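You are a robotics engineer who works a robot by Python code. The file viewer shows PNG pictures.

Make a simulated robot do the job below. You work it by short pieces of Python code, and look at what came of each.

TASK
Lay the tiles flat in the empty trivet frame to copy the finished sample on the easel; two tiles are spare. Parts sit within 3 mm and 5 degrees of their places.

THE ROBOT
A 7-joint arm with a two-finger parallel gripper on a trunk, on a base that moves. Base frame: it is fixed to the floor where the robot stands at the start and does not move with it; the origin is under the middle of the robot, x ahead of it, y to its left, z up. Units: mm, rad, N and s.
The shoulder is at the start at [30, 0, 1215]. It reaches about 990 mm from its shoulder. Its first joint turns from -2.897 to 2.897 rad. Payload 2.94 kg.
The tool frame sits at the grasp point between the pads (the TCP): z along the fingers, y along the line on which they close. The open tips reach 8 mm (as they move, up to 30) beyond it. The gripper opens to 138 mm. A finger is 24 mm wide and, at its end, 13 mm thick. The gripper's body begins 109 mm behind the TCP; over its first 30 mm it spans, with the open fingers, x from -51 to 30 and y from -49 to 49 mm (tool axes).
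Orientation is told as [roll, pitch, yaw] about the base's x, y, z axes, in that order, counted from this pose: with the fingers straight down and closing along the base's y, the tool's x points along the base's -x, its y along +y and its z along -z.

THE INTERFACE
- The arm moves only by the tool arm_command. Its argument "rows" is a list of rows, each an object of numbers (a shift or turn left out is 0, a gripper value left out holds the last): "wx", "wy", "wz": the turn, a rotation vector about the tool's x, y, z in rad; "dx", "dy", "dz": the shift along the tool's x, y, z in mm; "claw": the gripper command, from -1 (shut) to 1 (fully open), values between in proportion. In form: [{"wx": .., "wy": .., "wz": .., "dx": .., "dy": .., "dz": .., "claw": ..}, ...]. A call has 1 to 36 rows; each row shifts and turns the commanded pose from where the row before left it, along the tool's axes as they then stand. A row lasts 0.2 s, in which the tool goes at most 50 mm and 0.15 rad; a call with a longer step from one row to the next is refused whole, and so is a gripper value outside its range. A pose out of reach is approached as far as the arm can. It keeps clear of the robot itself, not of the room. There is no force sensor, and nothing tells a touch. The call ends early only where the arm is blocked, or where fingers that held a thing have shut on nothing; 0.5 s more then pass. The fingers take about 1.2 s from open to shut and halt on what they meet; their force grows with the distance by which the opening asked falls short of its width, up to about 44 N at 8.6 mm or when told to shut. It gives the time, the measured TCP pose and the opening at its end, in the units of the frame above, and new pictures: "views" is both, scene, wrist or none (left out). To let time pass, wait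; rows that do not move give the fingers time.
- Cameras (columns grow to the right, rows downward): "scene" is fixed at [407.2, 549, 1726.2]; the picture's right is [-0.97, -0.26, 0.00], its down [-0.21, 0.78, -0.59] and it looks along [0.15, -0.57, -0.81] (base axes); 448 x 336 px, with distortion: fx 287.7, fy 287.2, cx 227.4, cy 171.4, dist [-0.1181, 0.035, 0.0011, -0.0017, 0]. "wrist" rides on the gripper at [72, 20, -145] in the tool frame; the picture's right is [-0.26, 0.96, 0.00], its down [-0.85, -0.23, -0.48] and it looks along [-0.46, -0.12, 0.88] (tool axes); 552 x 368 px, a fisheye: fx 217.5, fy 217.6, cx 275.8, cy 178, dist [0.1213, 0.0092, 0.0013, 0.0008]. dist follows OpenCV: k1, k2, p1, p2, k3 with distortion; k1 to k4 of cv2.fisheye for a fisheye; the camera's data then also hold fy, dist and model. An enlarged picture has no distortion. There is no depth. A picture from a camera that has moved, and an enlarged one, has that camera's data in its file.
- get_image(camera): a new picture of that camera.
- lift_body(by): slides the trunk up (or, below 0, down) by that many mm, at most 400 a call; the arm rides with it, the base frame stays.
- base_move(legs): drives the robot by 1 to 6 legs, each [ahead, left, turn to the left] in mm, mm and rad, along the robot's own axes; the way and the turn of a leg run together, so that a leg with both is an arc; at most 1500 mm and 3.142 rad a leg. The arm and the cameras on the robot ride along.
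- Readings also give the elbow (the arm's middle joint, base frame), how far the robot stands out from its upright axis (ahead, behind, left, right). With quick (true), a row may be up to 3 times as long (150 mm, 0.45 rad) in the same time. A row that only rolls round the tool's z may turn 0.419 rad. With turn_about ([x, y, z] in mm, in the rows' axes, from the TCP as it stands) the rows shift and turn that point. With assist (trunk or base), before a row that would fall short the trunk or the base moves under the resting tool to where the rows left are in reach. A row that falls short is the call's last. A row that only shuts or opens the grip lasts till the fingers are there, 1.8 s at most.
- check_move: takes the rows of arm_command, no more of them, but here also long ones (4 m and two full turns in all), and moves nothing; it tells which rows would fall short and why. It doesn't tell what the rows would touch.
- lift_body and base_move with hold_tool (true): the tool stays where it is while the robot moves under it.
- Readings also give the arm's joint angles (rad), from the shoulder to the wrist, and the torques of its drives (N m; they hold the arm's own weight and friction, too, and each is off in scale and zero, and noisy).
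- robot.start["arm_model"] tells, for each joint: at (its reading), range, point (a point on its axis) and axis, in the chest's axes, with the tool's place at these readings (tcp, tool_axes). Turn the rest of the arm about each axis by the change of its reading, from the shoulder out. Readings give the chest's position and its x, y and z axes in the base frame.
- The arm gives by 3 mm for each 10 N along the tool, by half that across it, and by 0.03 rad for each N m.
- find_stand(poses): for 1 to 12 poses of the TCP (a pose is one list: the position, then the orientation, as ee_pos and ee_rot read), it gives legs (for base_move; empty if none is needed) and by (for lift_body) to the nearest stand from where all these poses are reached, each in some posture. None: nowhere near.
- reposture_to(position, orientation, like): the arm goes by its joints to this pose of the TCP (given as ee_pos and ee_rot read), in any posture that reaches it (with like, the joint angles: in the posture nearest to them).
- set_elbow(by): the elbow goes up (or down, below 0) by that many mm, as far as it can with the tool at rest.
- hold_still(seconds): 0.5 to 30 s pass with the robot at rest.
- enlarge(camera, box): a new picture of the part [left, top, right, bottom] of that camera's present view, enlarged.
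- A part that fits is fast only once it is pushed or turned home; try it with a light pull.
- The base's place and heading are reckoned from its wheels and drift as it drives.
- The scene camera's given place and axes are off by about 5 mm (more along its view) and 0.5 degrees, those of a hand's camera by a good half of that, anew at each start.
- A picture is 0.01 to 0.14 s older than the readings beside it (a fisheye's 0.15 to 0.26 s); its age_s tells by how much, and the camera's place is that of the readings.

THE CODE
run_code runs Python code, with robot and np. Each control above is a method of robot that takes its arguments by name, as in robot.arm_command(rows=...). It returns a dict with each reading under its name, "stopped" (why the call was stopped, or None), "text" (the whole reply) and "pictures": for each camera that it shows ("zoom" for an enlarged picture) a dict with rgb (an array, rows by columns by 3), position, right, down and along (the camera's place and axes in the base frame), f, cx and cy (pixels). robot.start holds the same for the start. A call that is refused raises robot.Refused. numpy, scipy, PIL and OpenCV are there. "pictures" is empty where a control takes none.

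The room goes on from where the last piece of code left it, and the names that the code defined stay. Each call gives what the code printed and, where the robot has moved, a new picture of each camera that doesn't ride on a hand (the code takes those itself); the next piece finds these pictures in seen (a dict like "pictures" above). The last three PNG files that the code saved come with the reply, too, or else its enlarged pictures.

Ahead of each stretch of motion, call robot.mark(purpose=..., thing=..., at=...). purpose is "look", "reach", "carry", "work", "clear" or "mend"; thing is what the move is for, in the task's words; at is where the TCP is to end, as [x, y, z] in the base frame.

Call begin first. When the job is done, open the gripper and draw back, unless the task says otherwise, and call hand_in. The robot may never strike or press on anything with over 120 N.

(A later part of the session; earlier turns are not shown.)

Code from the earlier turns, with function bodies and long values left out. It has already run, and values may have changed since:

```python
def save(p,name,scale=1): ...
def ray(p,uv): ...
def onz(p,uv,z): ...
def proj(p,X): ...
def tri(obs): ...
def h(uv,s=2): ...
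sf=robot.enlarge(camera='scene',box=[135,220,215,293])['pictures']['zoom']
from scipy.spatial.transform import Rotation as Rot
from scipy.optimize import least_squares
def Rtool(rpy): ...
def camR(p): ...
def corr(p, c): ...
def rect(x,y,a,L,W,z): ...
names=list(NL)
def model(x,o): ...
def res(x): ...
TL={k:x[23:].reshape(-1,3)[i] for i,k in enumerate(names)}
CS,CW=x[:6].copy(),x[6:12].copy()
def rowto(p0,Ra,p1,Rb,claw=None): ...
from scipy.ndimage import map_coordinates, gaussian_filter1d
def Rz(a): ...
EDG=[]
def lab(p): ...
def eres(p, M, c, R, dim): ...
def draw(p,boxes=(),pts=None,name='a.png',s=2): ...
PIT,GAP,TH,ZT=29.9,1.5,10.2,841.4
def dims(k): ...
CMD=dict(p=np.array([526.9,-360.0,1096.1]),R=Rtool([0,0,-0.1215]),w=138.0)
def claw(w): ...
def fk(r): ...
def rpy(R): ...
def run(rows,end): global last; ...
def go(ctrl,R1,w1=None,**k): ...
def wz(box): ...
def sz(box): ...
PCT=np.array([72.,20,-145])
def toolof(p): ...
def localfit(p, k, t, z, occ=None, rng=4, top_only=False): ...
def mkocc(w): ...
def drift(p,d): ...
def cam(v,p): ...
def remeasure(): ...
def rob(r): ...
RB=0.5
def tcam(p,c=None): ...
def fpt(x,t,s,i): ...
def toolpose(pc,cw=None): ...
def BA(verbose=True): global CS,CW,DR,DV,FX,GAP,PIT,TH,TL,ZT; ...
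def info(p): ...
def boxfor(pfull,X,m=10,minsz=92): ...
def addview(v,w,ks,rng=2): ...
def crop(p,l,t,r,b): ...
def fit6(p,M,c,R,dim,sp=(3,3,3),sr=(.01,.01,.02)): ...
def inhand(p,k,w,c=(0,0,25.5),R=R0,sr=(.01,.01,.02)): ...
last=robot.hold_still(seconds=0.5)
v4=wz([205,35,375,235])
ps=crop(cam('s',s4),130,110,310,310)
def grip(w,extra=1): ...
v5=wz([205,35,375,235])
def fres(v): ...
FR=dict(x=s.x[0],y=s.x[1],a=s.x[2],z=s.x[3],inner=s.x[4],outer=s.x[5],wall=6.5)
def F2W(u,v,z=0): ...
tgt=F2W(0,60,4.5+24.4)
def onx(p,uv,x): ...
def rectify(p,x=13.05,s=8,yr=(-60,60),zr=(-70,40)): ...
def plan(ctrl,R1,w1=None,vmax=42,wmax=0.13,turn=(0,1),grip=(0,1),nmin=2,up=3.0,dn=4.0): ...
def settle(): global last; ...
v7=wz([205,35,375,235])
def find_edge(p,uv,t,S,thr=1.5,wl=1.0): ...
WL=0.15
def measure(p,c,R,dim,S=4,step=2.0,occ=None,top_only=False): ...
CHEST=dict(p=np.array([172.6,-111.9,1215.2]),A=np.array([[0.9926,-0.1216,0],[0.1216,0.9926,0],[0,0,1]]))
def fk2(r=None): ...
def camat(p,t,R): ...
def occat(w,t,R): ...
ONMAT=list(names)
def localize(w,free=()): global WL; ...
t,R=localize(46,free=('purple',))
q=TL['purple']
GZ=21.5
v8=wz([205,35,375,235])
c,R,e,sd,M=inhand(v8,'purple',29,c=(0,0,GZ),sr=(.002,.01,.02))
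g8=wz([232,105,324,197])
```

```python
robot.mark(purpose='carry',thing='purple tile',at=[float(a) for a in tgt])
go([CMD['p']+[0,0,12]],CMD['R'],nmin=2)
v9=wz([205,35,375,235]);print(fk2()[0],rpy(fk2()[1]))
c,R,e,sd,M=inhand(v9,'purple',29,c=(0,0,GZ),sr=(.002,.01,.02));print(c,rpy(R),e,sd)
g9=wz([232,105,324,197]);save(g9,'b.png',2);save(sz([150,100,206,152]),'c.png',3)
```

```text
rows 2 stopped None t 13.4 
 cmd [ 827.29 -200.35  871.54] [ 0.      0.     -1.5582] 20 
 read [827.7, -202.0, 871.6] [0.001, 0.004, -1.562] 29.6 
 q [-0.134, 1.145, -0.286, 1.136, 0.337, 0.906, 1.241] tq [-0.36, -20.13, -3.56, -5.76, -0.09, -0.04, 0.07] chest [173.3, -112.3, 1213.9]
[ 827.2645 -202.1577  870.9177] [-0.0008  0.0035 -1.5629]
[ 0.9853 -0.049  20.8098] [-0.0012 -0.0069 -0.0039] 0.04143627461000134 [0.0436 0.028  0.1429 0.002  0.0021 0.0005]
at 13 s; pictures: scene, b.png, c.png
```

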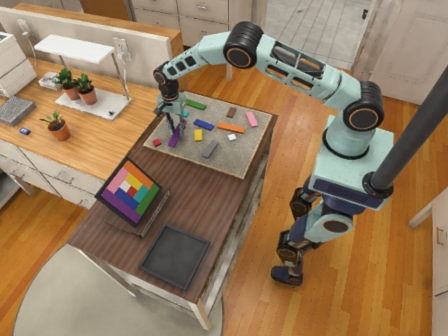

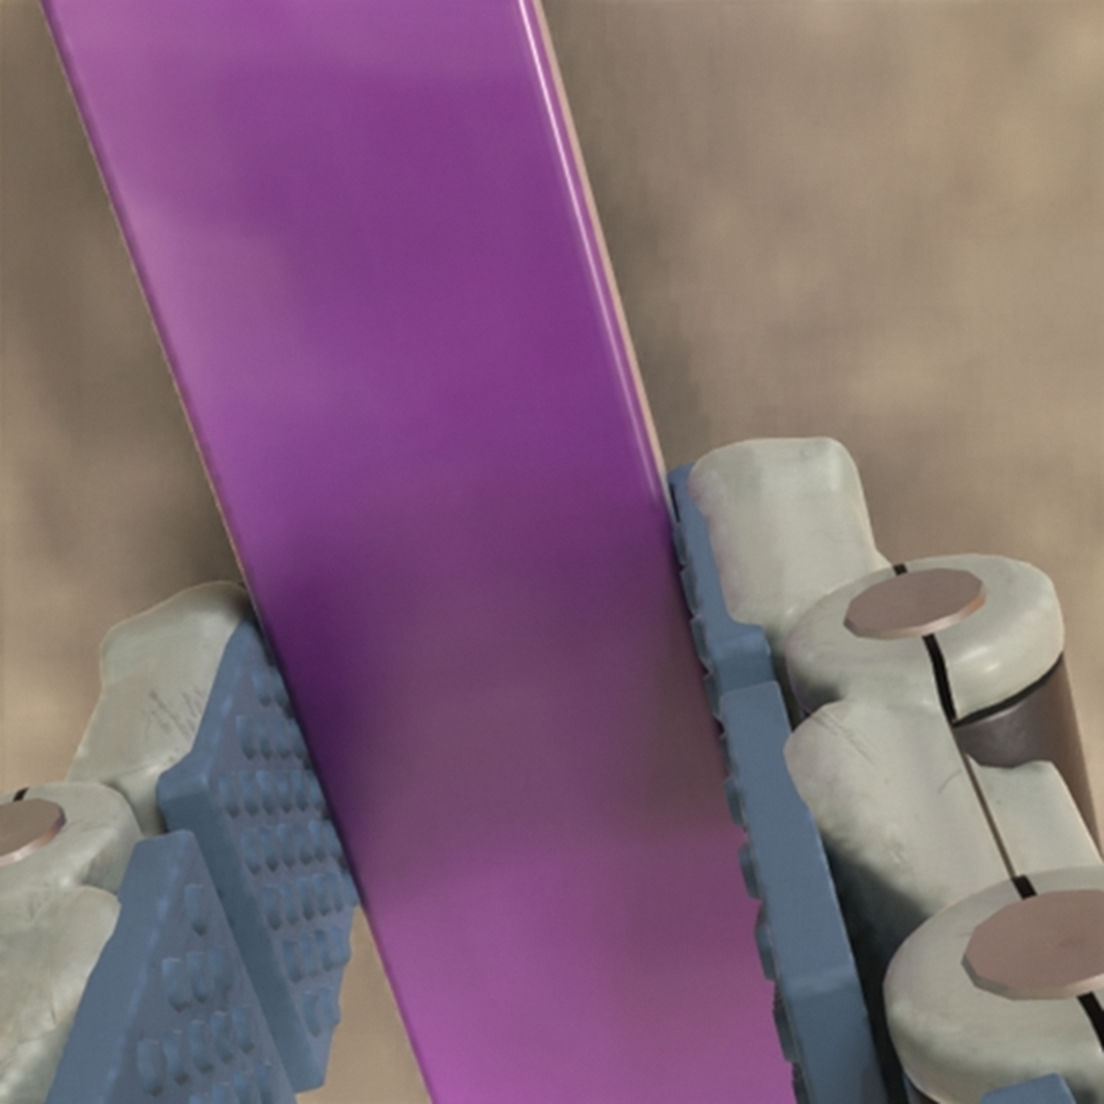

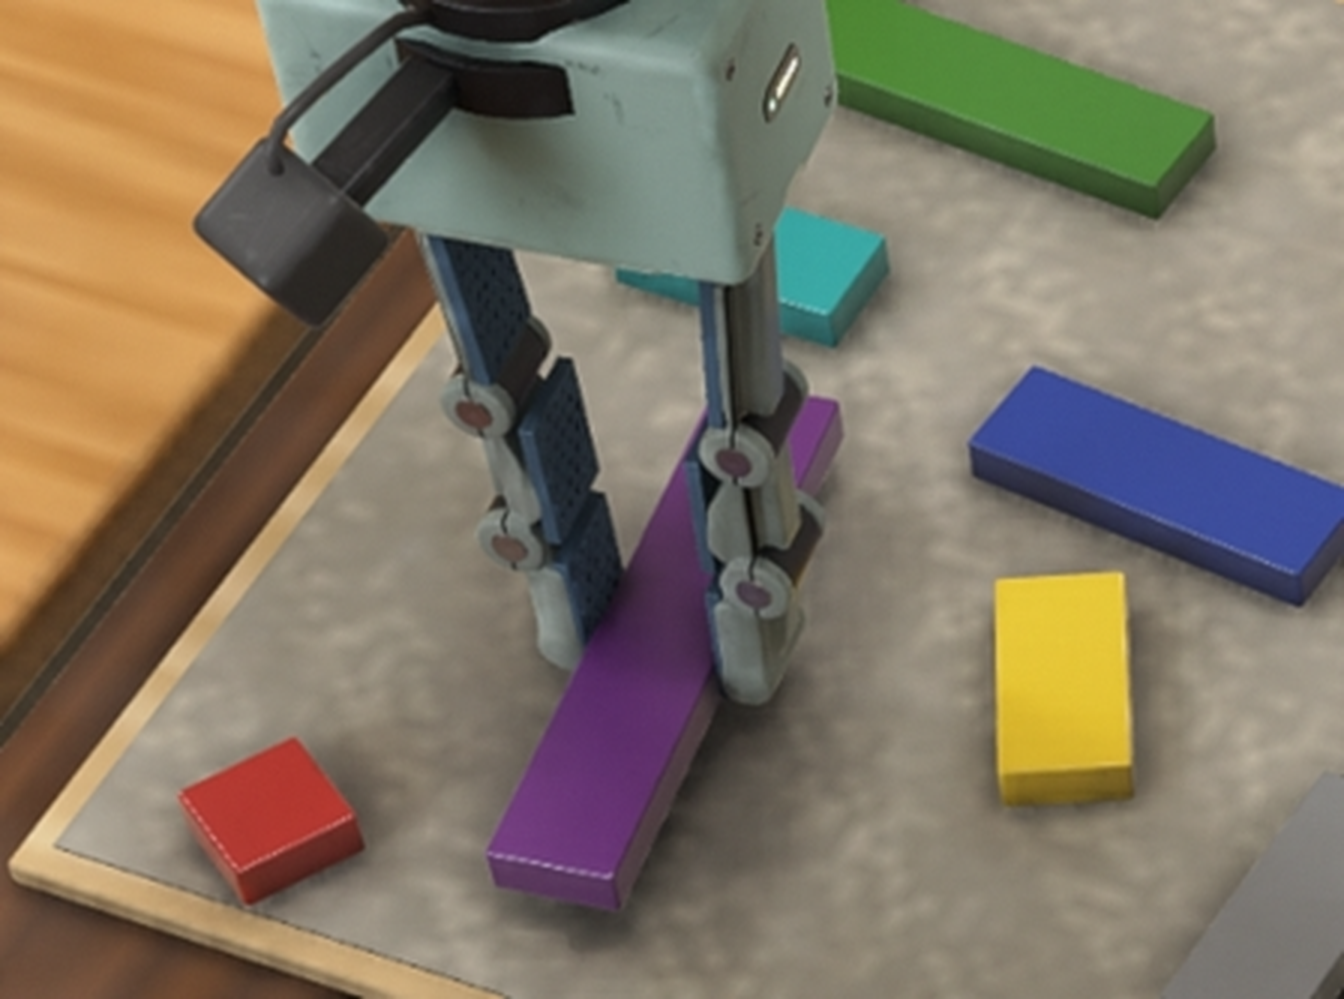

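```python
p=CMD['p'];hov=np.r_[tgt[:2],877]
robot.mark(purpose='carry',thing='purple tile',at=[float(tgt[0]),float(tgt[1]),865.5])
go([p+[-8,8,30],[750,-120,915],[645,40,915],hov+[-5,-60,30],hov+[0,0,20],hov],Rtool([0,0,FR['a']]),turn=(0.05,0.92));settle()
w10=robot.get_image(camera='wrist')['pictures']['wrist'];r10=last;print(fk2()[0],rpy(fk2()[1]))
v10=wz([205,35,375,235]);c,R,e,sd,M=inhand(v10,'purple',29,c=(0,0,GZ),sr=(.002,.01,.02));print(c,rpy(R),e,sd)
s10=sz([130,215,220,300])
def frects(): return [rect(FR['x'],FR['y'],FR['a'],s,s,z) for s,z in((FR['inner'],FR['z']),(FR['outer'],FR['z']),(FR['inner'],FR['z']-FR['wall']))]
f10=wz(boxfor(w10,frects()[1]));save(w10,'a.png',2)
draw(camat(f10,*fk2()),frects(),name='b.png');save(s10,'c.png',3)
```

```text
rows 18 stopped None t 17.6 
 cmd [663.22 351.24 877.  ] [ 0.      0.     -0.1527] 20 
 read [666.4, 352.5, 875.9] [0.005, -0.001, -0.153] 29.6 
 q [-0.909, 1.196, 0.0, 0.967, 0.002, 0.974, 0.941] tq [-0.39, -21.7, 0.03, -6.24, -0.03, -0.21, 0.05] chest [173.3, -112.1, 1214.0]
[666.1105 350.4386 875.4807] [ 0.0031 -0.0003 -0.1549]
[ 0.9107 -0.0457 20.2302] [-0.0002 -0.0014 -0.0017] 0.03822326228996215 [0.0432 0.0271 0.1382 0.002  0.002  0.0005]
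at 18 s; pictures: scene, a.png, b.png, c.png
```

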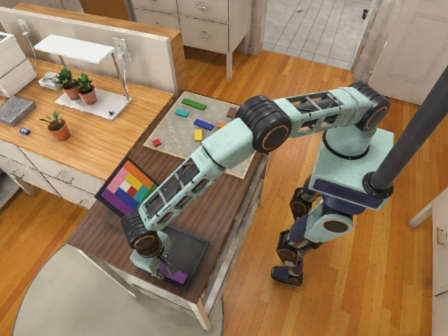

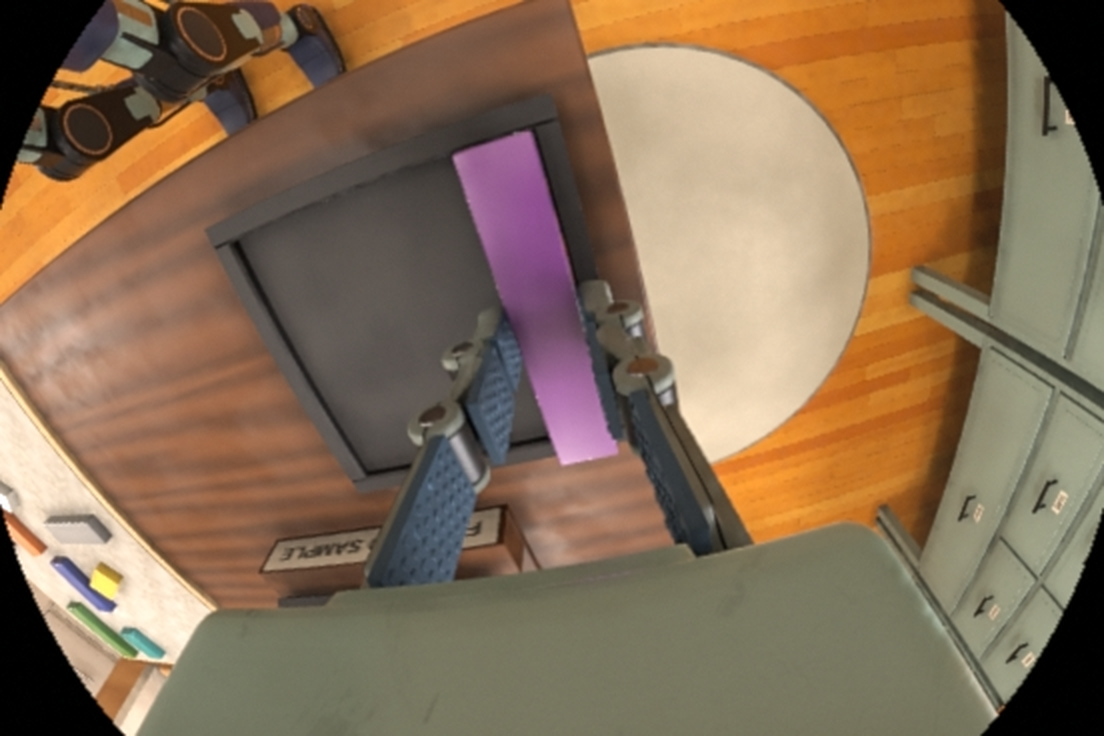

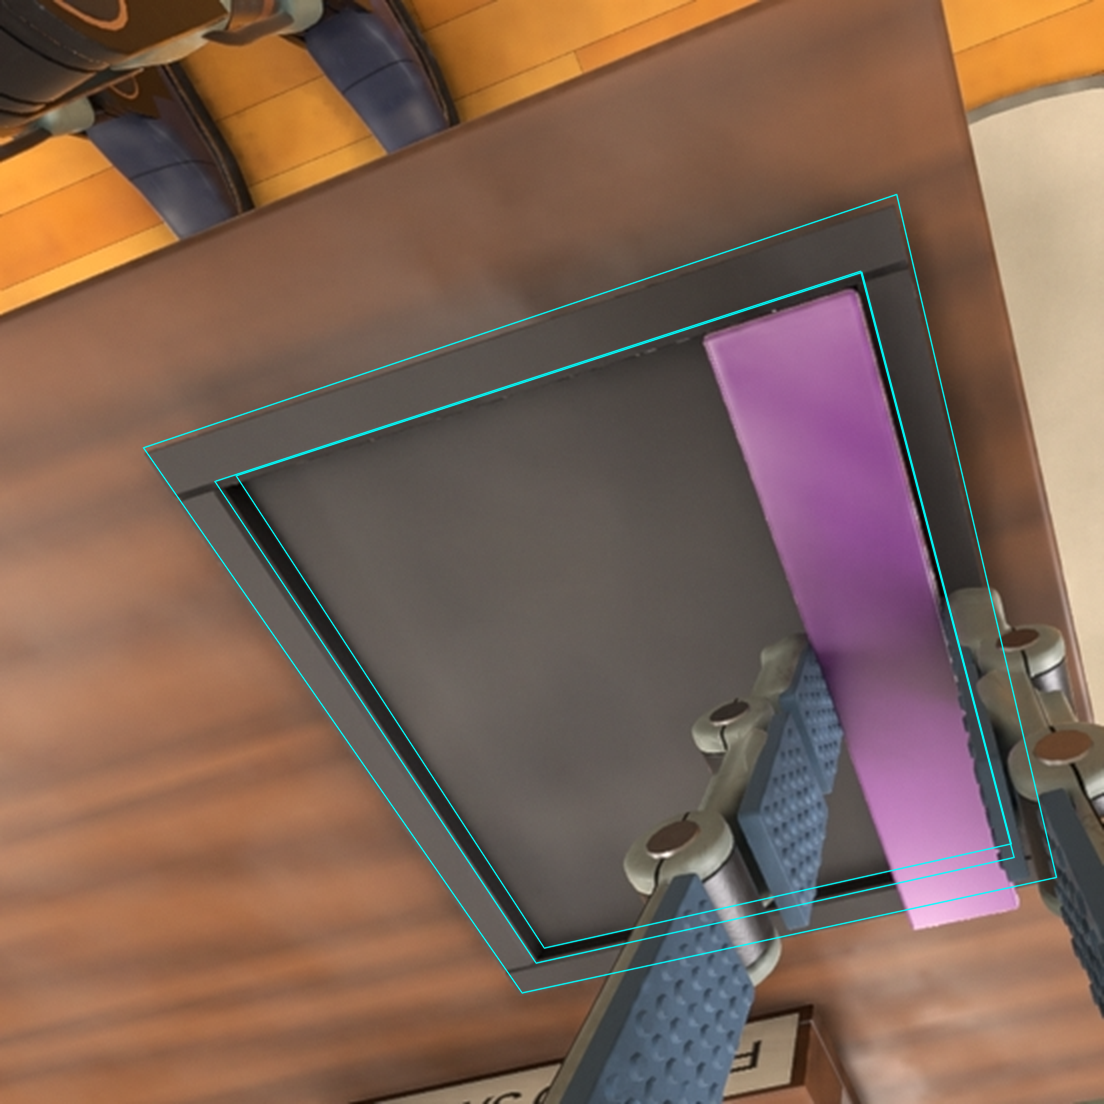

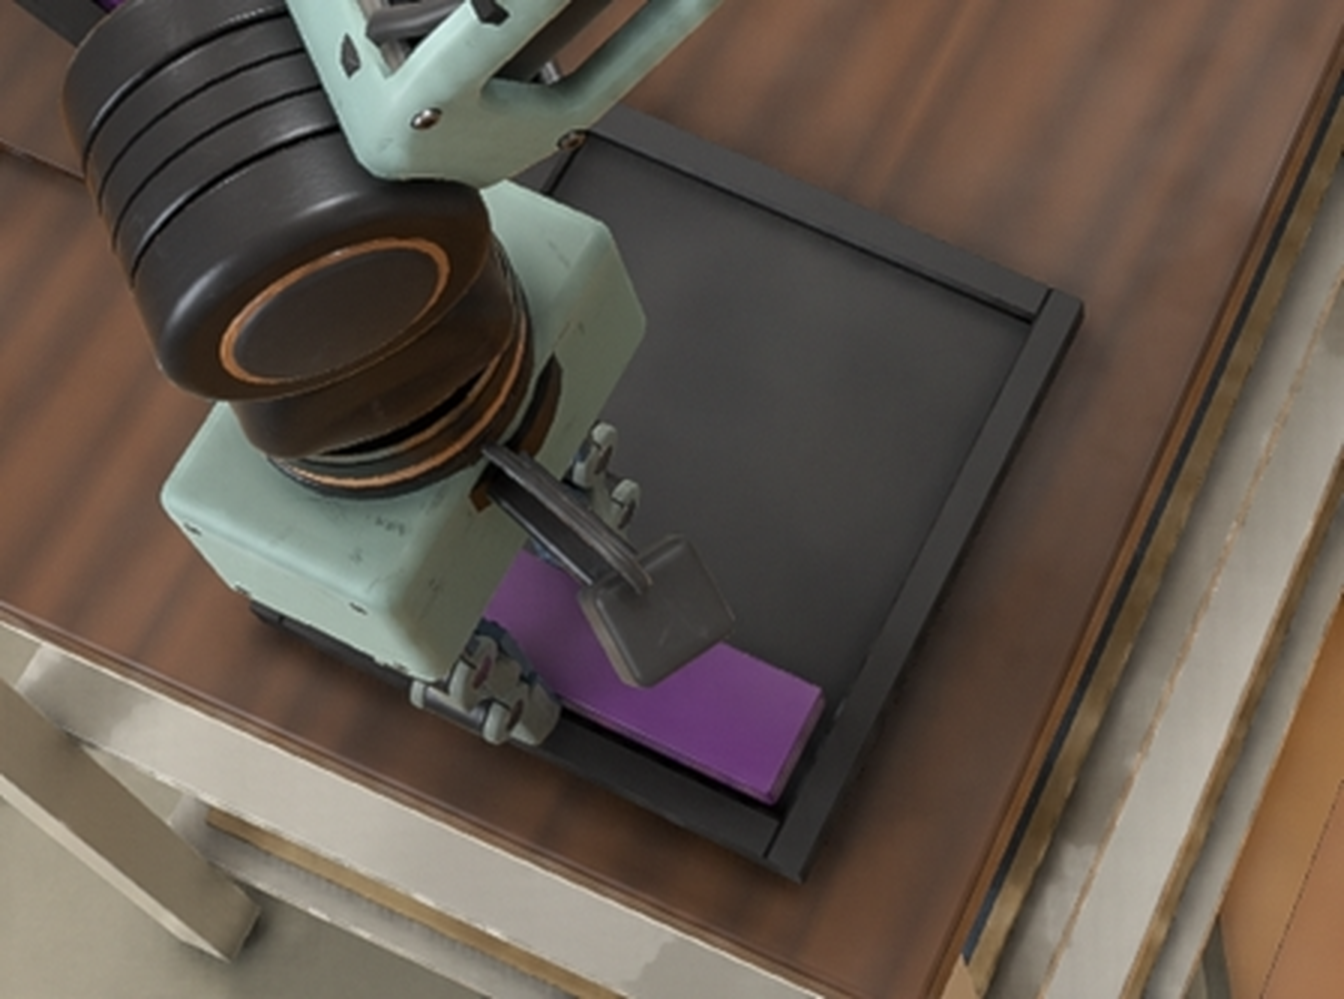

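```python
t10,R10=fk2()
cz=[]
for u,v in[(-72,68),(-68,-68),(68,-68),(70,45)]:
    cz.append(wz(boxfor(w10,F2W(u,v)[None],minsz=80)))
def bright(p,g=0.6): return (255*(p['rgb']/255.)**g)
save(bright(cz[0]),'a.png',2);save(bright(cz[1]),'b.png',2);save(np.hstack([bright(cz[2]),bright(cz[3])]),'c.png',1.5)
```

```text
at 18 s; pictures: a.png, b.png, c.png
```

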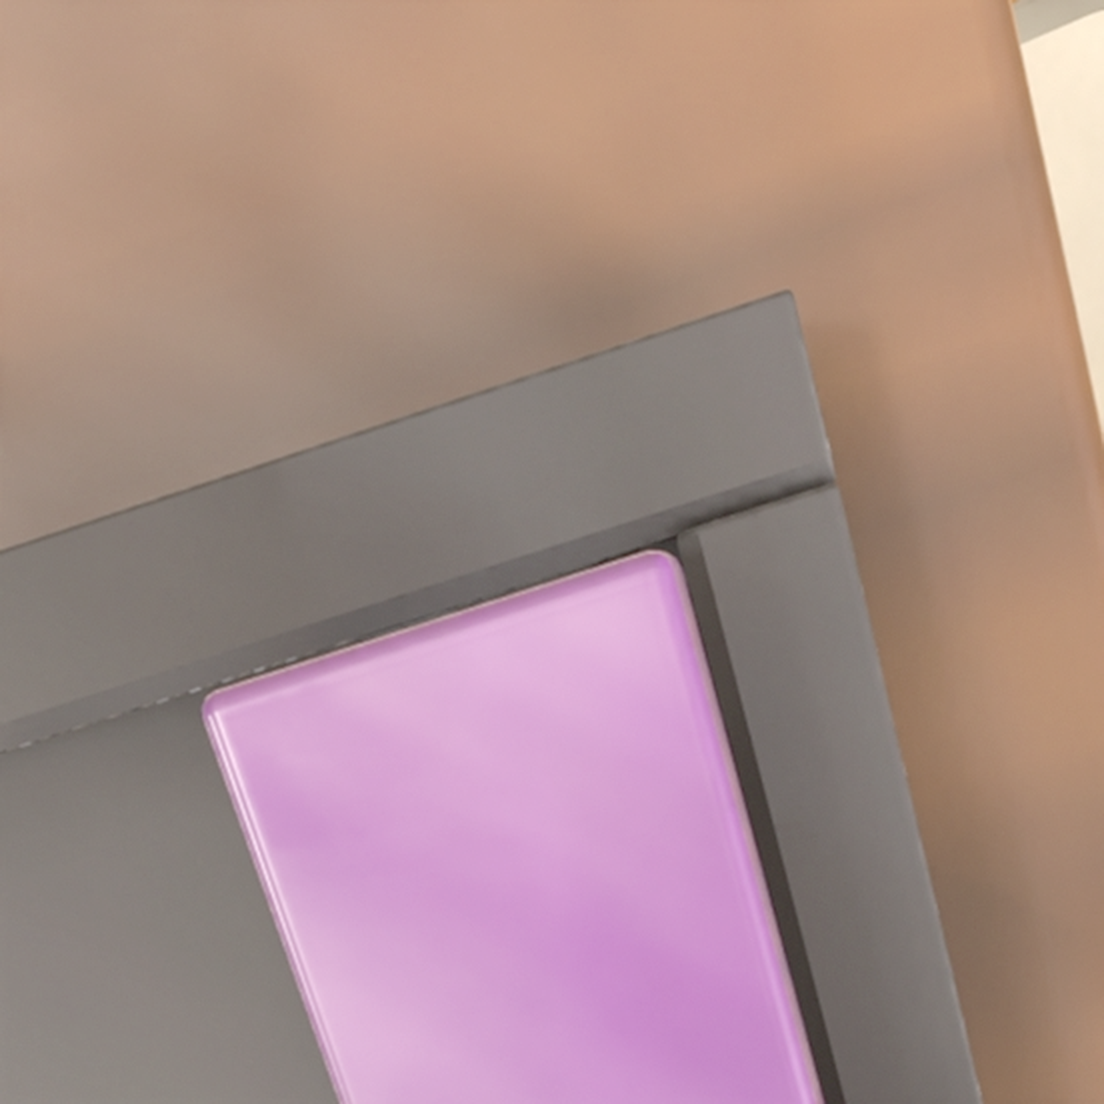

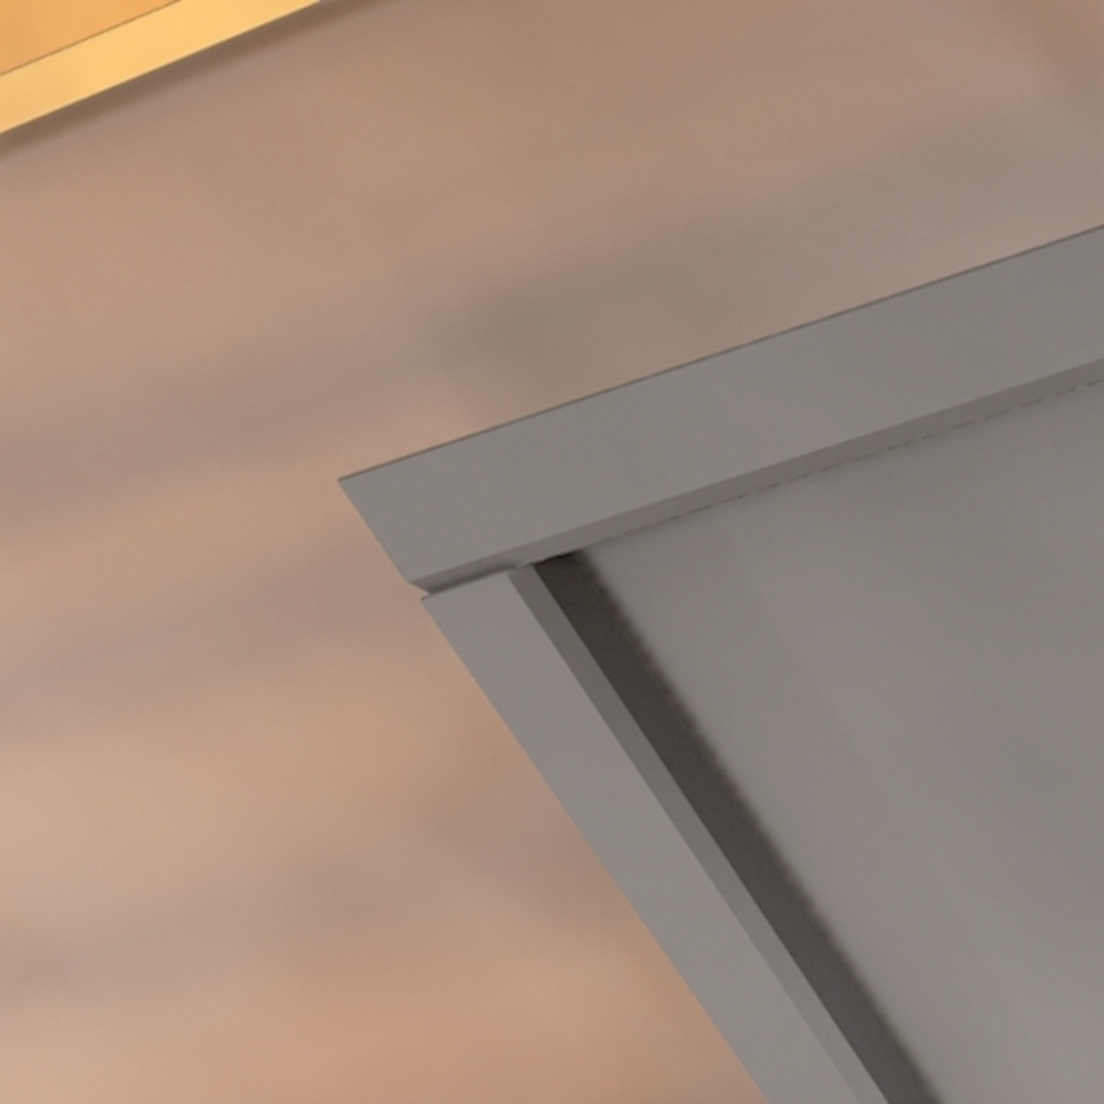

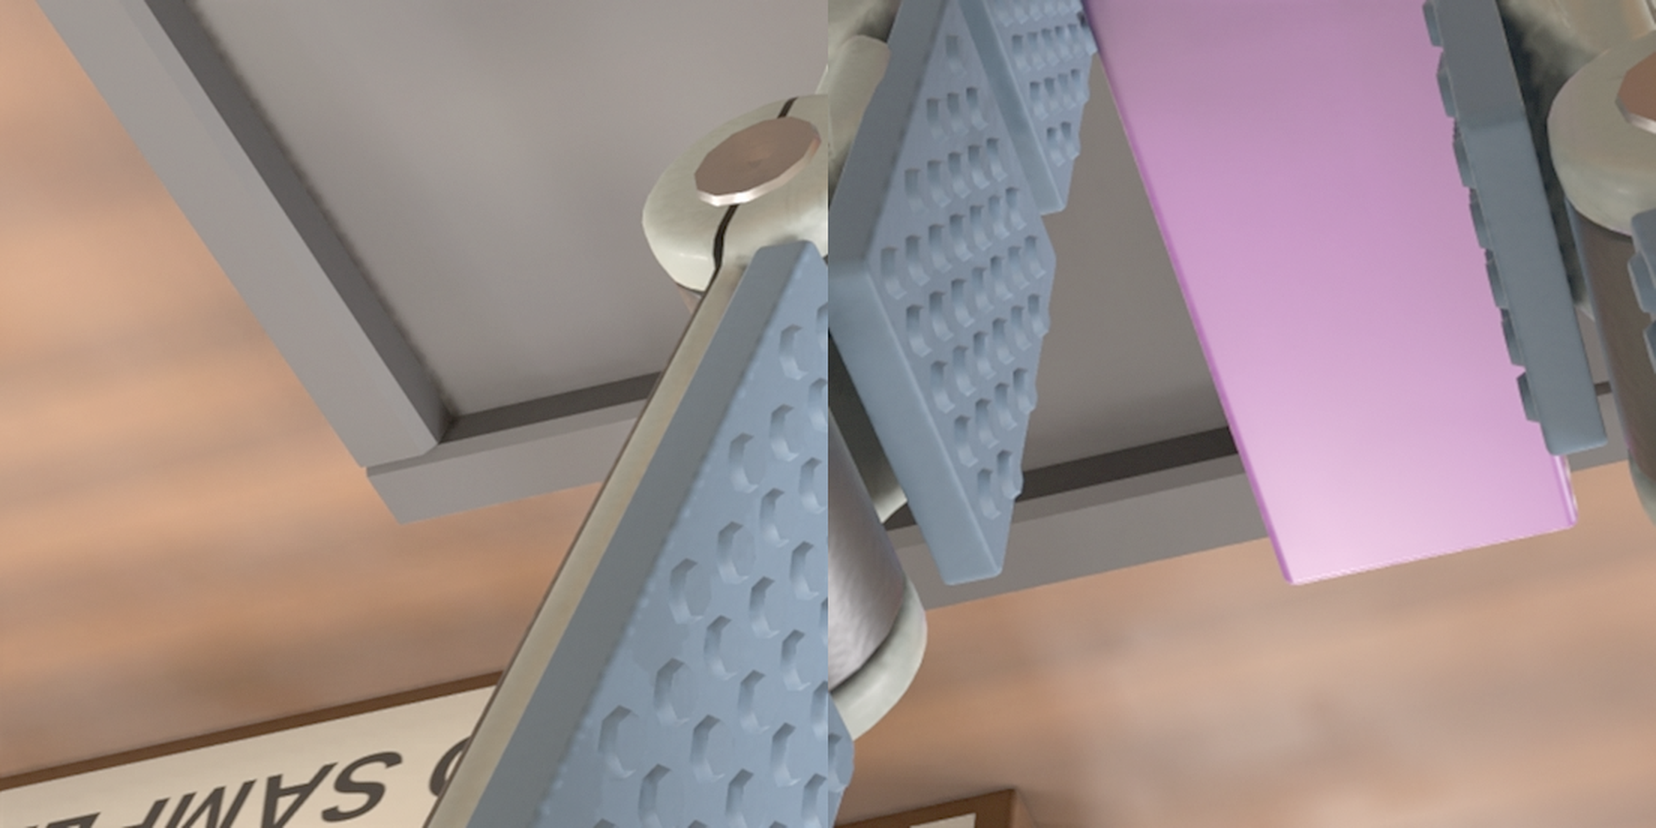

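```python
SIDE=dict(near=(-1,0),far=(1,0),left=(0,1),right=(0,-1))
def fline(F,side,kind):
    n=np.r_[SIDE[side],0.];a=np.array([-n[1],n[0],0])
    d,z={'o':(F['outer']/2,0),'ct':(F['inner']/2+F['c'],0),'cb':(F['inner']/2,-F['ch']),'fl':(F['inner']/2,-F['wall']),'ob':(F['outer']/2,-F['H'])}[kind]
    Q=Rz(F['a']);return np.array([F['x'],F['y'],F['z']+z])+Q@n*d,Q@a,Q@n
def lres(p,uv,m,a,n):
    d=ray(p,uv);N=np.cross(d,a);N/=np.linalg.norm(N,axis=1,keepdims=True)
    return (N@(p['position']-m))*np.sign(N@n)
HP=[(0,2,'near','o',[(0,551),(790,290)]),(0,2,'left','o',[(792,292),(983,1104)]),(0,2,'near','ct',[(0,722),(826,462)]),(0,2,'near','cb',[(0,752),(295,659)]),(0,2,'left','ct',[(697,535),(834,1100)]),(0,2,'left','cb',[(678,540)]),
(1,2,'near','o',[(339,480),(1104,226)]),(1,2,'right','o',[(339,480),(765,1104)]),(1,2,'right','ct',[(508,572),(862,1104)]),(1,2,'right','cb',[(533,566),(888,1104)]),(1,2,'right','fl',[(583,555),(940,1104)]),(1,2,'near','ct',[(412,583),(1104,358)]),(1,2,'near','cb',[(583,550),(1104,381)]),
(2,1.5,'right','o',[(38,0),(402,523)]),(2,1.5,'far','o',[(402,523),(600,486)]),(2,1.5,'right','cb',[(145,0),(440,443)]),(2,1.5,'far','cb',[(440,443),(645,400)]),(2,1.5,'far','fl',[(458,416),(660,372)]),(2,1.5,'far','ct',[(370,476),(640,420)]),
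(3,1.5,'far','o',[(102,609),(440,538)]),(3,1.5,'far','cb',[(189,502),(410,453)]),(3,1.5,'far','fl',[(197,470),(400,425)]),(3,1.5,'far','ct',[(184,523),(417,473)])]
FR.update(c=1.5,ch=1.5,H=12.1)
KEYS=['x','y','z','a','outer','inner','c','ch','wall','H']
def fmeasure(pc,F,side,kind,Smm,occ=None):
    m,a,n=fline(F,side,kind);X=m+np.arange(-72,72.1,1.5)[:,None]*a
    X=X[(X-pc['position'])@pc['along']>30]
    if len(X)<2: return np.zeros((0,2))
    uv=proj(pc,X);t=uv[-1]-uv[0];t/=np.linalg.norm(t)
    sc=abs((proj(pc,m+n)[0]-proj(pc,m)[0])@[-t[1],t[0]])
    q,ok=find_edge(pc,uv,t,max(1.5,Smm*sc),thr=0.5,wl=0.5 if kind[0]=='o' else 1)
    if occ is not None: ok&=~occ(pc,X)
    return q[ok]
LO=[('w',cz[i],sd_,kd,h(pts,s)) for i,s,sd_,kd,pts in HP]
for sd_,kd in[('far','o'),('right','o'),('near','ob'),('left','ob')]:
    LO.append(('s',sf,sd_,kd,fmeasure(cam('s',sf),FR,sd_,kd,2.0)))
def ffit(LO,wt):
    def f(v,parts=False):
        F=dict(zip(KEYS,v));R=Rot.from_rotvec([v[10],v[11],0]).as_matrix()@R10;r=[]
        for c_,p,sd_,kd,uv in LO:
            if c_=='w': r.append(lres(camat(p,t10,R),uv,*fline(F,sd_,kd)))
            else: r.append(lres(drift(cam('s',p),v[12:15]),uv,*fline(F,sd_,kd)))
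        if parts: return r
        return np.concatenate([rob(a/0.1)*(wt if o[0]=='w' else 0.15) for a,o in zip(r,LO)]+[v[10:12]/0.001,v[12:15]/[3,3,0.005],[(v[9]-12.1)/0.3]])
    s=least_squares(f,[FR[k] for k in KEYS]+[0]*5,x_scale='jac');print(dict(zip(KEYS,s.x.round(4).tolist())),s.x[10:]);print(np.sqrt(np.diag(np.linalg.inv(s.jac.T@s.jac))))
    print([(o[0],o[2],o[3],len(r),round(float(np.median(r)),2)) for o,r in zip(LO,f(s.x,True))])
    FR.update(zip(KEYS,s.x));return s.x
ffit(LO,1)
def boxocc(boxes):
    def f(p,X):
        o=np.zeros(len(X),bool)
        for c,R,d in boxes:
            a=R.T@(p['position']-c);B=(X-c)@R-a;lo=np.array([-d[0]/2-1,-d[1]/2-1,-d[2]]);hi=np.array([d[0]/2+1,d[1]/2+1,0.3])
            t1=(lo-a)/B;t2=(hi-a)/B;tn=np.minimum(t1,t2).max(1);tf=np.maximum(t1,t2).min(1)
            o|=(tn<tf)&(tn<1)
        return o
    return f
oc1=occat(29,t10,R10);oc2=boxocc([(t10+R10@c,R10@R,dims('purple'))]);oc=lambda p,X:oc1(p,X)|oc2(p,X)
LO2=[o for o in LO if o[0]=='s']
for i,s,sd_,kd,_ in HP:
    if (sd_,kd) in(('near','cb'),('left','cb')): continue
    uv=fmeasure(camat(cz[i],t10,R10),FR,sd_,kd,0.5,oc)
    if len(uv)>3: LO2.append(('w',cz[i],sd_,kd,uv))
xx=ffit(LO2,0.4)
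```

```text
{'x': 655.6609, 'y': 290.4165, 'z': 833.8934, 'a': -0.154, 'outer': 172.9386, 'inner': 150.8512, 'c': 1.5708, 'ch': 1.3497, 'wall': 6.7799, 'H': 12.0943} [ 0.0003 -0.0005  0.9547 -0.3113 -0.0009]
[0.0761 0.1084 0.2126 0.0004 0.1542 0.1938 0.0745 0.1249 0.1428 0.2999
 0.0007 0.0006 0.3339 0.7131 0.0011]
[('w', 'near', 'o', 2, -0.03), ('w', 'left', 'o', 2, 0.04), ('w', 'near', 'ct', 2, -0.05), ('w', 'near', 'cb', 2, -0.01), ('w', 'left', 'ct', 2, -0.46), ('w', 'left', 'cb', 1, 0.13), ('w', 'near', 'o', 2, 0.06), ('w', 'right', 'o', 2, 0.23), ('w', 'right', 'ct', 2, 0.1), ('w', 'right', 'cb', 2, 0.17), ('w', 'right', 'fl', 2, -0.43), ('w', 'near', 'ct', 2, 0.04), ('w', 'near', 'cb', 2, -0.05), ('w', 'right', 'o', 2, -0.12), ('w', 'far', 'o', 2, 0.09), ('w', 'right', 'cb', 2, 0.01), ('w', 'far', 'cb', 2, -0.07), ('w', 'far', 'fl', 2, 0.17), ('w', 'far', 'ct', 2, 0.2), ('w', 'far', 'o', 2, -0.08), ('w', 'far', 'cb', 2, -0.11), ('w', 'far', 'fl', 2, 0.02), ('w', 'far', 'ct', 2, -0.02), ('s', 'far', 'o', 97, -0.01), ('s', 'right', 'o', 97, 0.02), ('s', 'near', 'ob', 8, -2.28), ('s', 'left', 'ob', 97, 0.03)]
{'x': 655.5531, 'y': 290.3725, 'z': 834.0946, 'a': -0.1554, 'outer': 172.9062, 'inner': 150.6783, 'c': 1.6269, 'ch': 1.2769, 'wall': 6.7463, 'H': 12.0889} [ 0.0004 -0.0016  0.5372  0.4167 -0.0022]
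[0.0632 0.102  0.2078 0.0004 0.1532 4.0399 2.0142 2.3837 2.583  0.2999
 0.0008 0.0006 0.3255 0.6984 0.0011]
[('s', 'far', 'o', 97, -0.01), ('s', 'right', 'o', 97, 0.02), ('s', 'near', 'ob', 8, -2.29), ('s', 'left', 'ob', 97, 0.03), ('w', 'near', 'o', 26, -0.01), ('w', 'left', 'o', 25, 0.06), ('w', 'near', 'ct', 29, -0.02), ('w', 'left', 'ct', 23, -0.03), ('w', 'near', 'o', 42, 0.01), ('w', 'right', 'o', 34, -0.02), ('w', 'right', 'ct', 32, 0.09), ('w', 'right', 'cb', 36, 0.01), ('w', 'right', 'fl', 5, -0.5), ('w', 'near', 'ct', 38, -0.01), ('w', 'right', 'o', 48, -0.02), ('w', 'right', 'cb', 41, 0.01), ('w', 'far', 'o', 11, -0.12), ('w', 'far', 'cb', 8, -0.08), ('w', 'far', 'fl', 7, 0.11), ('w', 'far', 'ct', 8, 0.01)]
at 18 s; pictures: none, as the robot has not moved
```

```python
FR.update(inner=150.85,c=1.55,ch=1.4,wall=6.8)
def fk2(r=None):
    r=dict(last if r is None else r);r['chest position']=CHEST['p'];r['chest axes']=CHEST['A']
    r['joint angles']=np.radians(np.round(np.degrees(r['joint angles']),1))
    t,R=fk(r);U,_,V=np.linalg.svd(R);return t,U@V
ps=drift(cam('s',sf),xx[12:15]);ps=dict(ps,rgb=bright(ps['rgb']))
def frects(): return [rect(FR['x'],FR['y'],FR['a'],s,s,z) for s,z in((FR['inner'],FR['z']-FR['ch']),(FR['outer'],FR['z']))]
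draw(crop(ps,200,160,400,330),frects()+[rect(FR['x'],FR['y'],FR['a'],FR['outer'],FR['outer'],FR['z']-FR['H'])],np.vstack([o[4] for o in LO2 if o[0]=='s'])-[200,160],'a.png',6)
save(crop(ps,200,160,400,330),'b.png',6)
```

```text
Traceback (most recent call last):
  File "code39", line 6, in <module>
    ps=drift(cam('s',sf),xx[12:15]);ps=dict(ps,rgb=bright(ps['rgb']))
                                                   ~~~~~~^^^^^^^^^^^
  File "code37", line 5, in bright
    def bright(p,g=0.6): return (255*(p['rgb']/255.)**g)
                                      ~^^^^^^^
IndexError: only integers, slices (`:`), ellipsis (`...`), numpy.newaxis (`None`) and integer or boolean arrays are valid indices
at 18 s; pictures: none, as the robot has not moved
```

```python
ps=drift(cam('s',sf),xx[12:15]);ps=dict(ps,rgb=bright(ps))
def frects(): return [rect(FR['x'],FR['y'],FR['a'],s,s,z) for s,z in((FR['inner'],FR['z']-FR['ch']),(FR['outer'],FR['z']))]
draw(crop(ps,200,160,400,330),frects()+[rect(FR['x'],FR['y'],FR['a'],FR['outer'],FR['outer'],FR['z']-FR['H'])],np.vstack([o[4] for o in LO2 if o[0]=='s'])-[200,160],'a.png',6)
save(crop(ps,200,160,400,330),'b.png',6)
```

```text
at 18 s; pictures: a.png, b.png
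```

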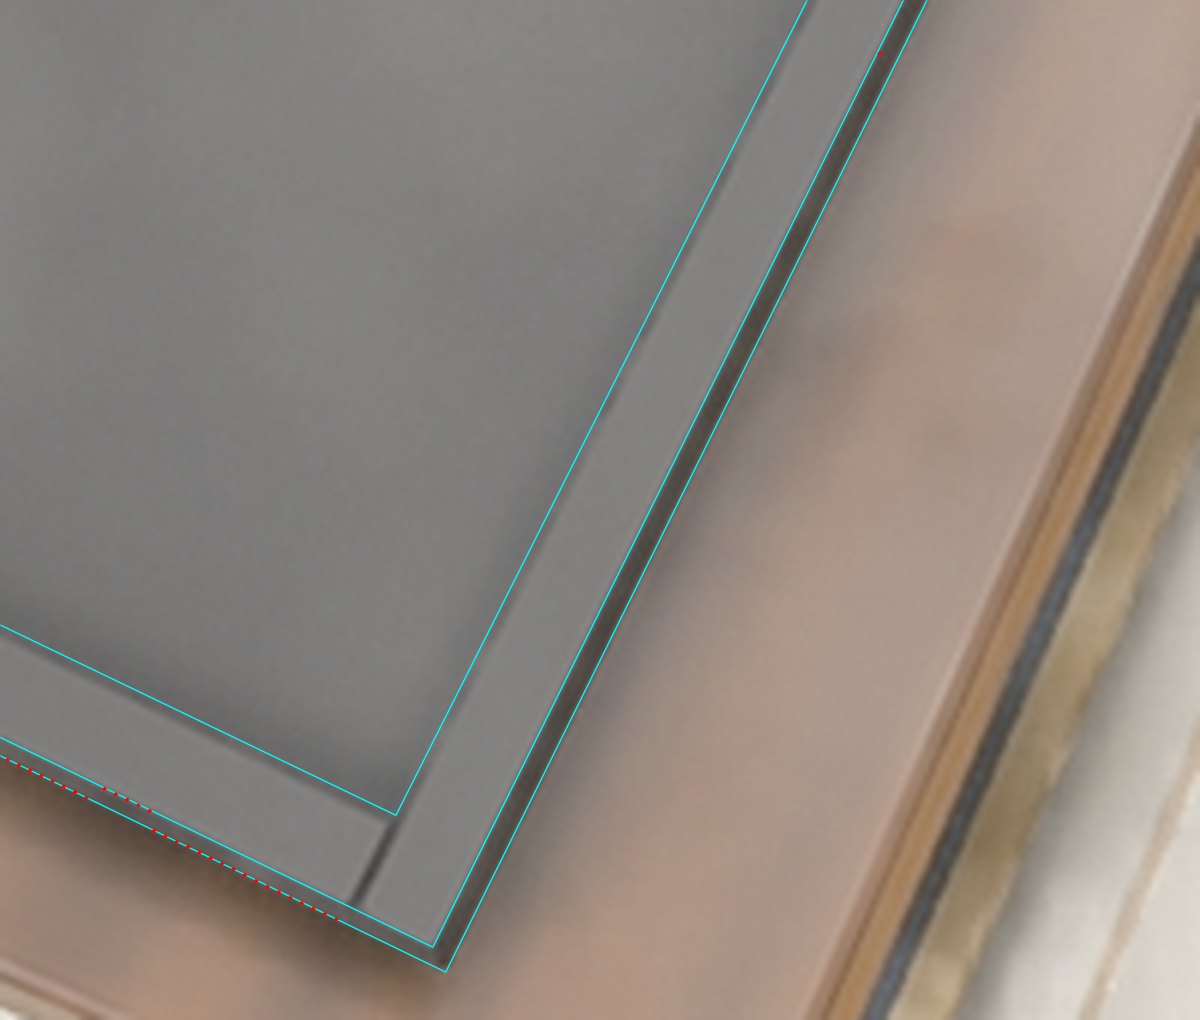

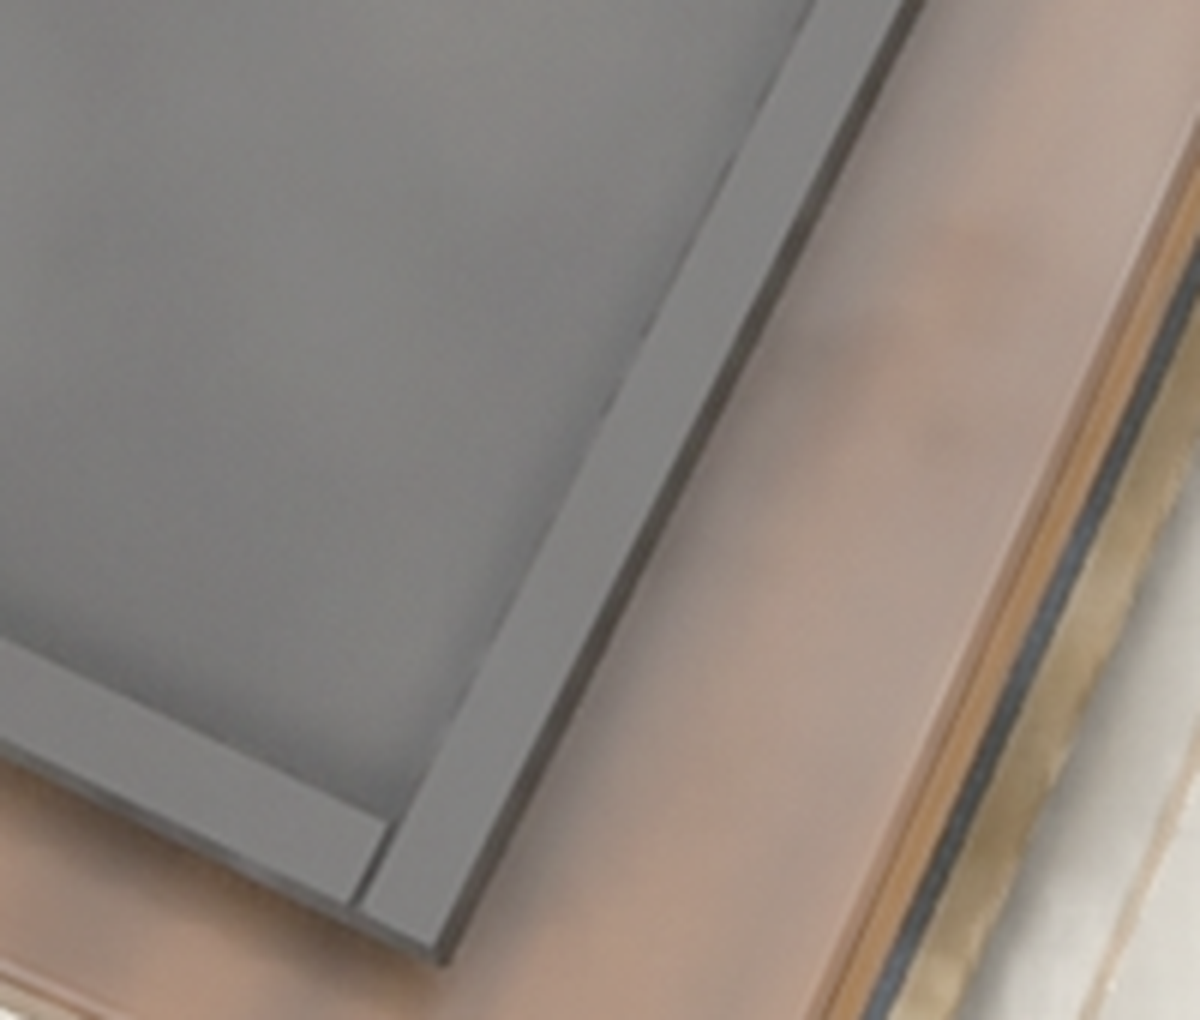

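```python
PL={}  # placed tiles: u,v,yaw in the frame
def ztop(): return FR['z']-FR['wall']+TH
def plbox(k,q=None):
    q=PL[k] if q is None else q
    return F2W(q[0],q[1],TH-FR['wall']),Rz(FR['a']+q[2]),dims(k)
def wlof(k): return 0.6 if k in('white','grey','brown') else 0.15
FV=[]
def flocalize(w,held=None,new=(),show=True):
    global WL
    wf=robot.get_image(camera='wrist')['pictures']['wrist'];t0,Q0=fk2();t,R=t0,Q0
    pics=[]
    for u,v in[(-60,60),(-60,-60),(60,-60),(60,60),(-80,0),(80,0),(0,80),(0,-80)]:
        uv=proj(corr(wf,CW),F2W(u,v))[0]
        if 50<uv[0]<500 and -10<uv[1]<290: pics.append(wz(boxfor(wf,F2W(u,v)[None],minsz=96)))
    tp={}
    for k in PL:
        c,Q,d=plbox(k);X=rect(c[0],c[1],FR['a']+PL[k][2],d[0],d[1],c[2]);tp[k]=wz(boxfor(wf,X,minsz=70))
    def pose(v): return t0+v[:3],Rot.from_rotvec(v[3:6]).as_matrix()@Q0
    def tl(v,k): return PL[k]+(v[6+3*new.index(k):][:3] if k in new else 0)
    v=np.zeros(6+3*len(new))
    for S in(2.2,0.9,0.5):
        t,R=pose(v);o1=occat(w,t,R);hb=[] if held is None else [(t+R@held[1],R@held[2],dims(held[0]))]
        o2=boxocc(hb+[plbox(k,tl(v,k)) for k in PL]);oc=lambda p,X:o1(p,X)|o2(p,X);L=[];T=[]
        for p in pics:
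            pc=camat(p,t,R)
            for sd_ in SIDE:
                m,a,n=fline(FR,sd_,'o');out=(pc['position']-m)@n
                kinds=['o'] if (out<3 or out>25) else []
                if S<1: kinds+=(['cb'] if out<-45 else [])+(['ct'] if S<0.6 and out<20 else [])
                for kd in kinds:
                    uv=fmeasure(pc,FR,sd_,kd,S if out<3 else min(S,max(0.5,out*0.03)),oc)
                    if len(uv)>3: L.append((p,sd_,kd,uv))
        if S<1:
            for k in PL:
                o3=boxocc(hb+[(lambda b:(b[0]-[0,0,1.5],b[1],[b[2][0]-3,b[2][1]-3,9]))(plbox(j)) for j in PL if j!=k]);WL=wlof(k)
                c,Q,d=plbox(k,tl(v,k));pc=camat(tp[k],t,R)
                M=measure(pc,c,Q,d,S=max(2,S*pc['f']/((c-pc['position'])@pc['along'])),step=1.5,occ=lambda p,X:o1(p,X)|o3(p,X),top_only=True)
                if len(M)>5: T.append((tp[k],k,M))
        def f(v,parts=False):
            t,R=pose(v);cc={id(p):camat(p,t,R) for p in pics+list(tp.values())}
            a=[lres(cc[id(p)],uv,*fline(FR,s_,kd)) for p,s_,kd,uv in L];b=[eres(cc[id(p)],M,*plbox(k,tl(v,k))) for p,k,M in T]
            if parts: return a,b
            return np.concatenate([rob(r/0.08)*0.3 for r in a]+[rob(r/0.12)*0.2 for r in b]+[v[:3]/1.5,v[3:6]/0.0012,v[6:]/np.tile([2,2,.05],len(new))])
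        s=least_squares(f,v,x_scale='jac',max_nfev=25);v=s.x
    WL=0.15;t,R=pose(v);sd=np.sqrt(np.diag(np.linalg.inv(s.jac.T@s.jac)));a,b=f(v,True)
    for k in new: PL[k]=tl(v,k)
    g={}
    for l,r in zip(L,a): g.setdefault(l[1]+'.'+l[2],[]).extend(r)
    print('floc',t.round(2),rpy(R),'vs fk',v[:6],'sd',sd[:3].round(2),sd[6:].round(3))
    print('  ',{k:(len(r),round(float(np.median(r)),2)) for k,r in g.items()},{x[1]:(len(r),round(float(np.median(abs(r))),2)) for x,r in zip(T,b)})
    FV.append(dict(t=t,R=R,t0=t0,Q0=Q0,L=L,T=T))
    if show:
        p=wz(boxfor(wf,frects()[1]));draw(camat(p,t,R),[],name='a.png')
    return t,R
def inframe(t,R,H):
    Q=Rz(FR['a']).T;c=Q@(t+R@H[1]-F2W(0,0));e=Rot.from_matrix(Q@R@H[2]).as_euler('xyz')
    print('tile u,v',c[:2].round(2),'bottom over rim %.2f'%(c[2]-TH),'rpy',e,'tips over rim %.2f'%(t[2]-29.6-FR['z']))
    return c,e
HELD=('purple',c,R)
t,Rt=flocalize(29,HELD);inframe(t,Rt,HELD)
```

```text
floc [666.13 350.48 875.49] [ 0.0036 -0.0019 -0.155 ] vs fk [-0.1046 -0.2981 -0.3944 -0.0002 -0.0009 -0.0008] sd [0.04 0.05 0.08] []
   {'near.o': (159, 0.01), 'near.ct': (161, -0.02), 'left.o': (63, 0.05), 'left.ct': (64, -0.05), 'right.o': (197, -0.03), 'right.cb': (193, -0.01), 'right.ct': (166, 0.06), 'far.o': (22, -0.07), 'far.cb': (16, -0.02), 'far.ct': (16, 0.05)} {}
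tile u,v [ 0.28 61.05] bottom over rim 10.18 rpy [ 0.0039 -0.0033  0.0021] tips over rim 11.79
at 18 s; pictures: a.png
```

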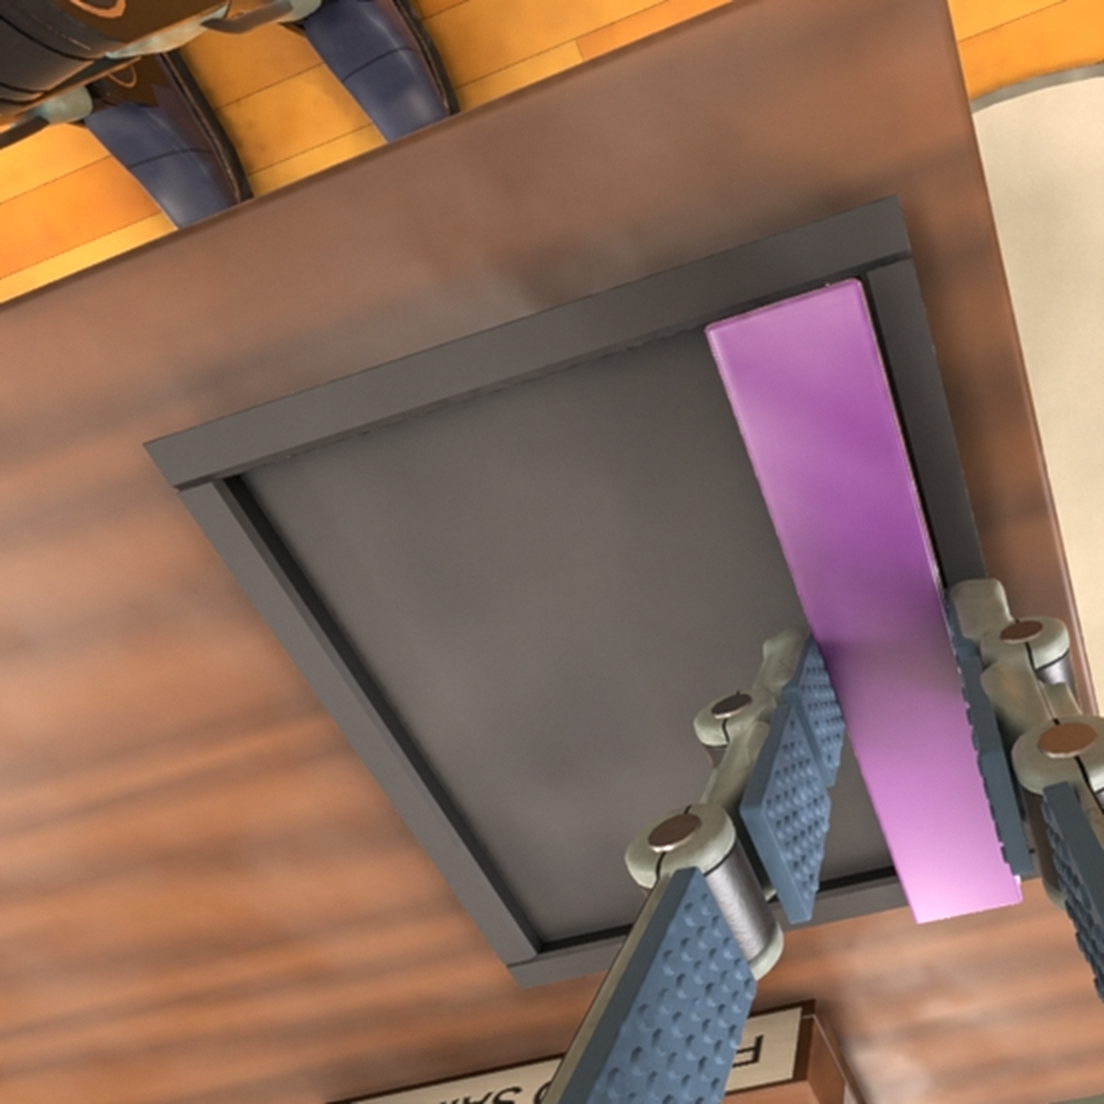

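```python
def nudge(t,R,H,u,v,yaw,zb,level=True,n=2,do_settle=True):
    Rt=Rz(FR['a']+yaw)
    if not level:
        e=Rot.from_matrix(R@H[2]).as_euler('xyz');Rt=Rot.from_euler('xyz',[e[0],e[1],FR['a']+yaw]).as_matrix()
    Rn=Rt@H[2].T;tn=F2W(u,v,zb+TH)-Rn@H[1]
    CMD.update(p=t.copy(),R=R.copy())
    go([np.r_[tn[:2],(t[2]+tn[2])/2],tn],Rn,nmin=n,turn=(0,0.6))
    if do_settle: settle()
robot.mark(purpose='carry',thing='purple tile',at=[665.8,350,864])
nudge(t,Rt,HELD,0,60.5,0,0.3)
t,Rt=flocalize(29,HELD);inframe(t,Rt,HELD)
```

```text
rows 2 stopped None t 19.0 
 cmd [665.85 350.05 865.61] [-0.0002  0.0014 -0.1571] 20 
 read [666.5, 350.5, 866.9] [-0.002, 0.002, -0.157] 29.6 
 q [-0.911, 1.215, -0.002, 0.956, 0.003, 0.974, 0.946] tq [-0.01, -21.02, 0.29, -6.34, 0.01, -0.11, -0.02] chest [173.3, -112.2, 1214.0]
floc [665.5  348.92 865.8 ] [-0.0022  0.0013 -0.1609] vs fk [ 0.5224 -1.4044 -1.2329 -0.0004 -0.0016 -0.0016] sd [0.04 0.04 0.06] []
   {'near.o': (153, 0.01), 'near.ct': (156, -0.02), 'left.o': (57, 0.07), 'left.ct': (58, -0.06), 'right.o': (188, -0.04), 'right.cb': (185, -0.0), 'right.ct': (148, 0.07), 'far.o': (58, -0.04), 'far.cb': (22, 0.01), 'far.ct': (22, 0.09)} {}
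tile u,v [-0.17 59.29] bottom over rim 0.50 rpy [-0.002  -0.     -0.0038] tips over rim 2.11
at 19 s; pictures: scene, a.png
```

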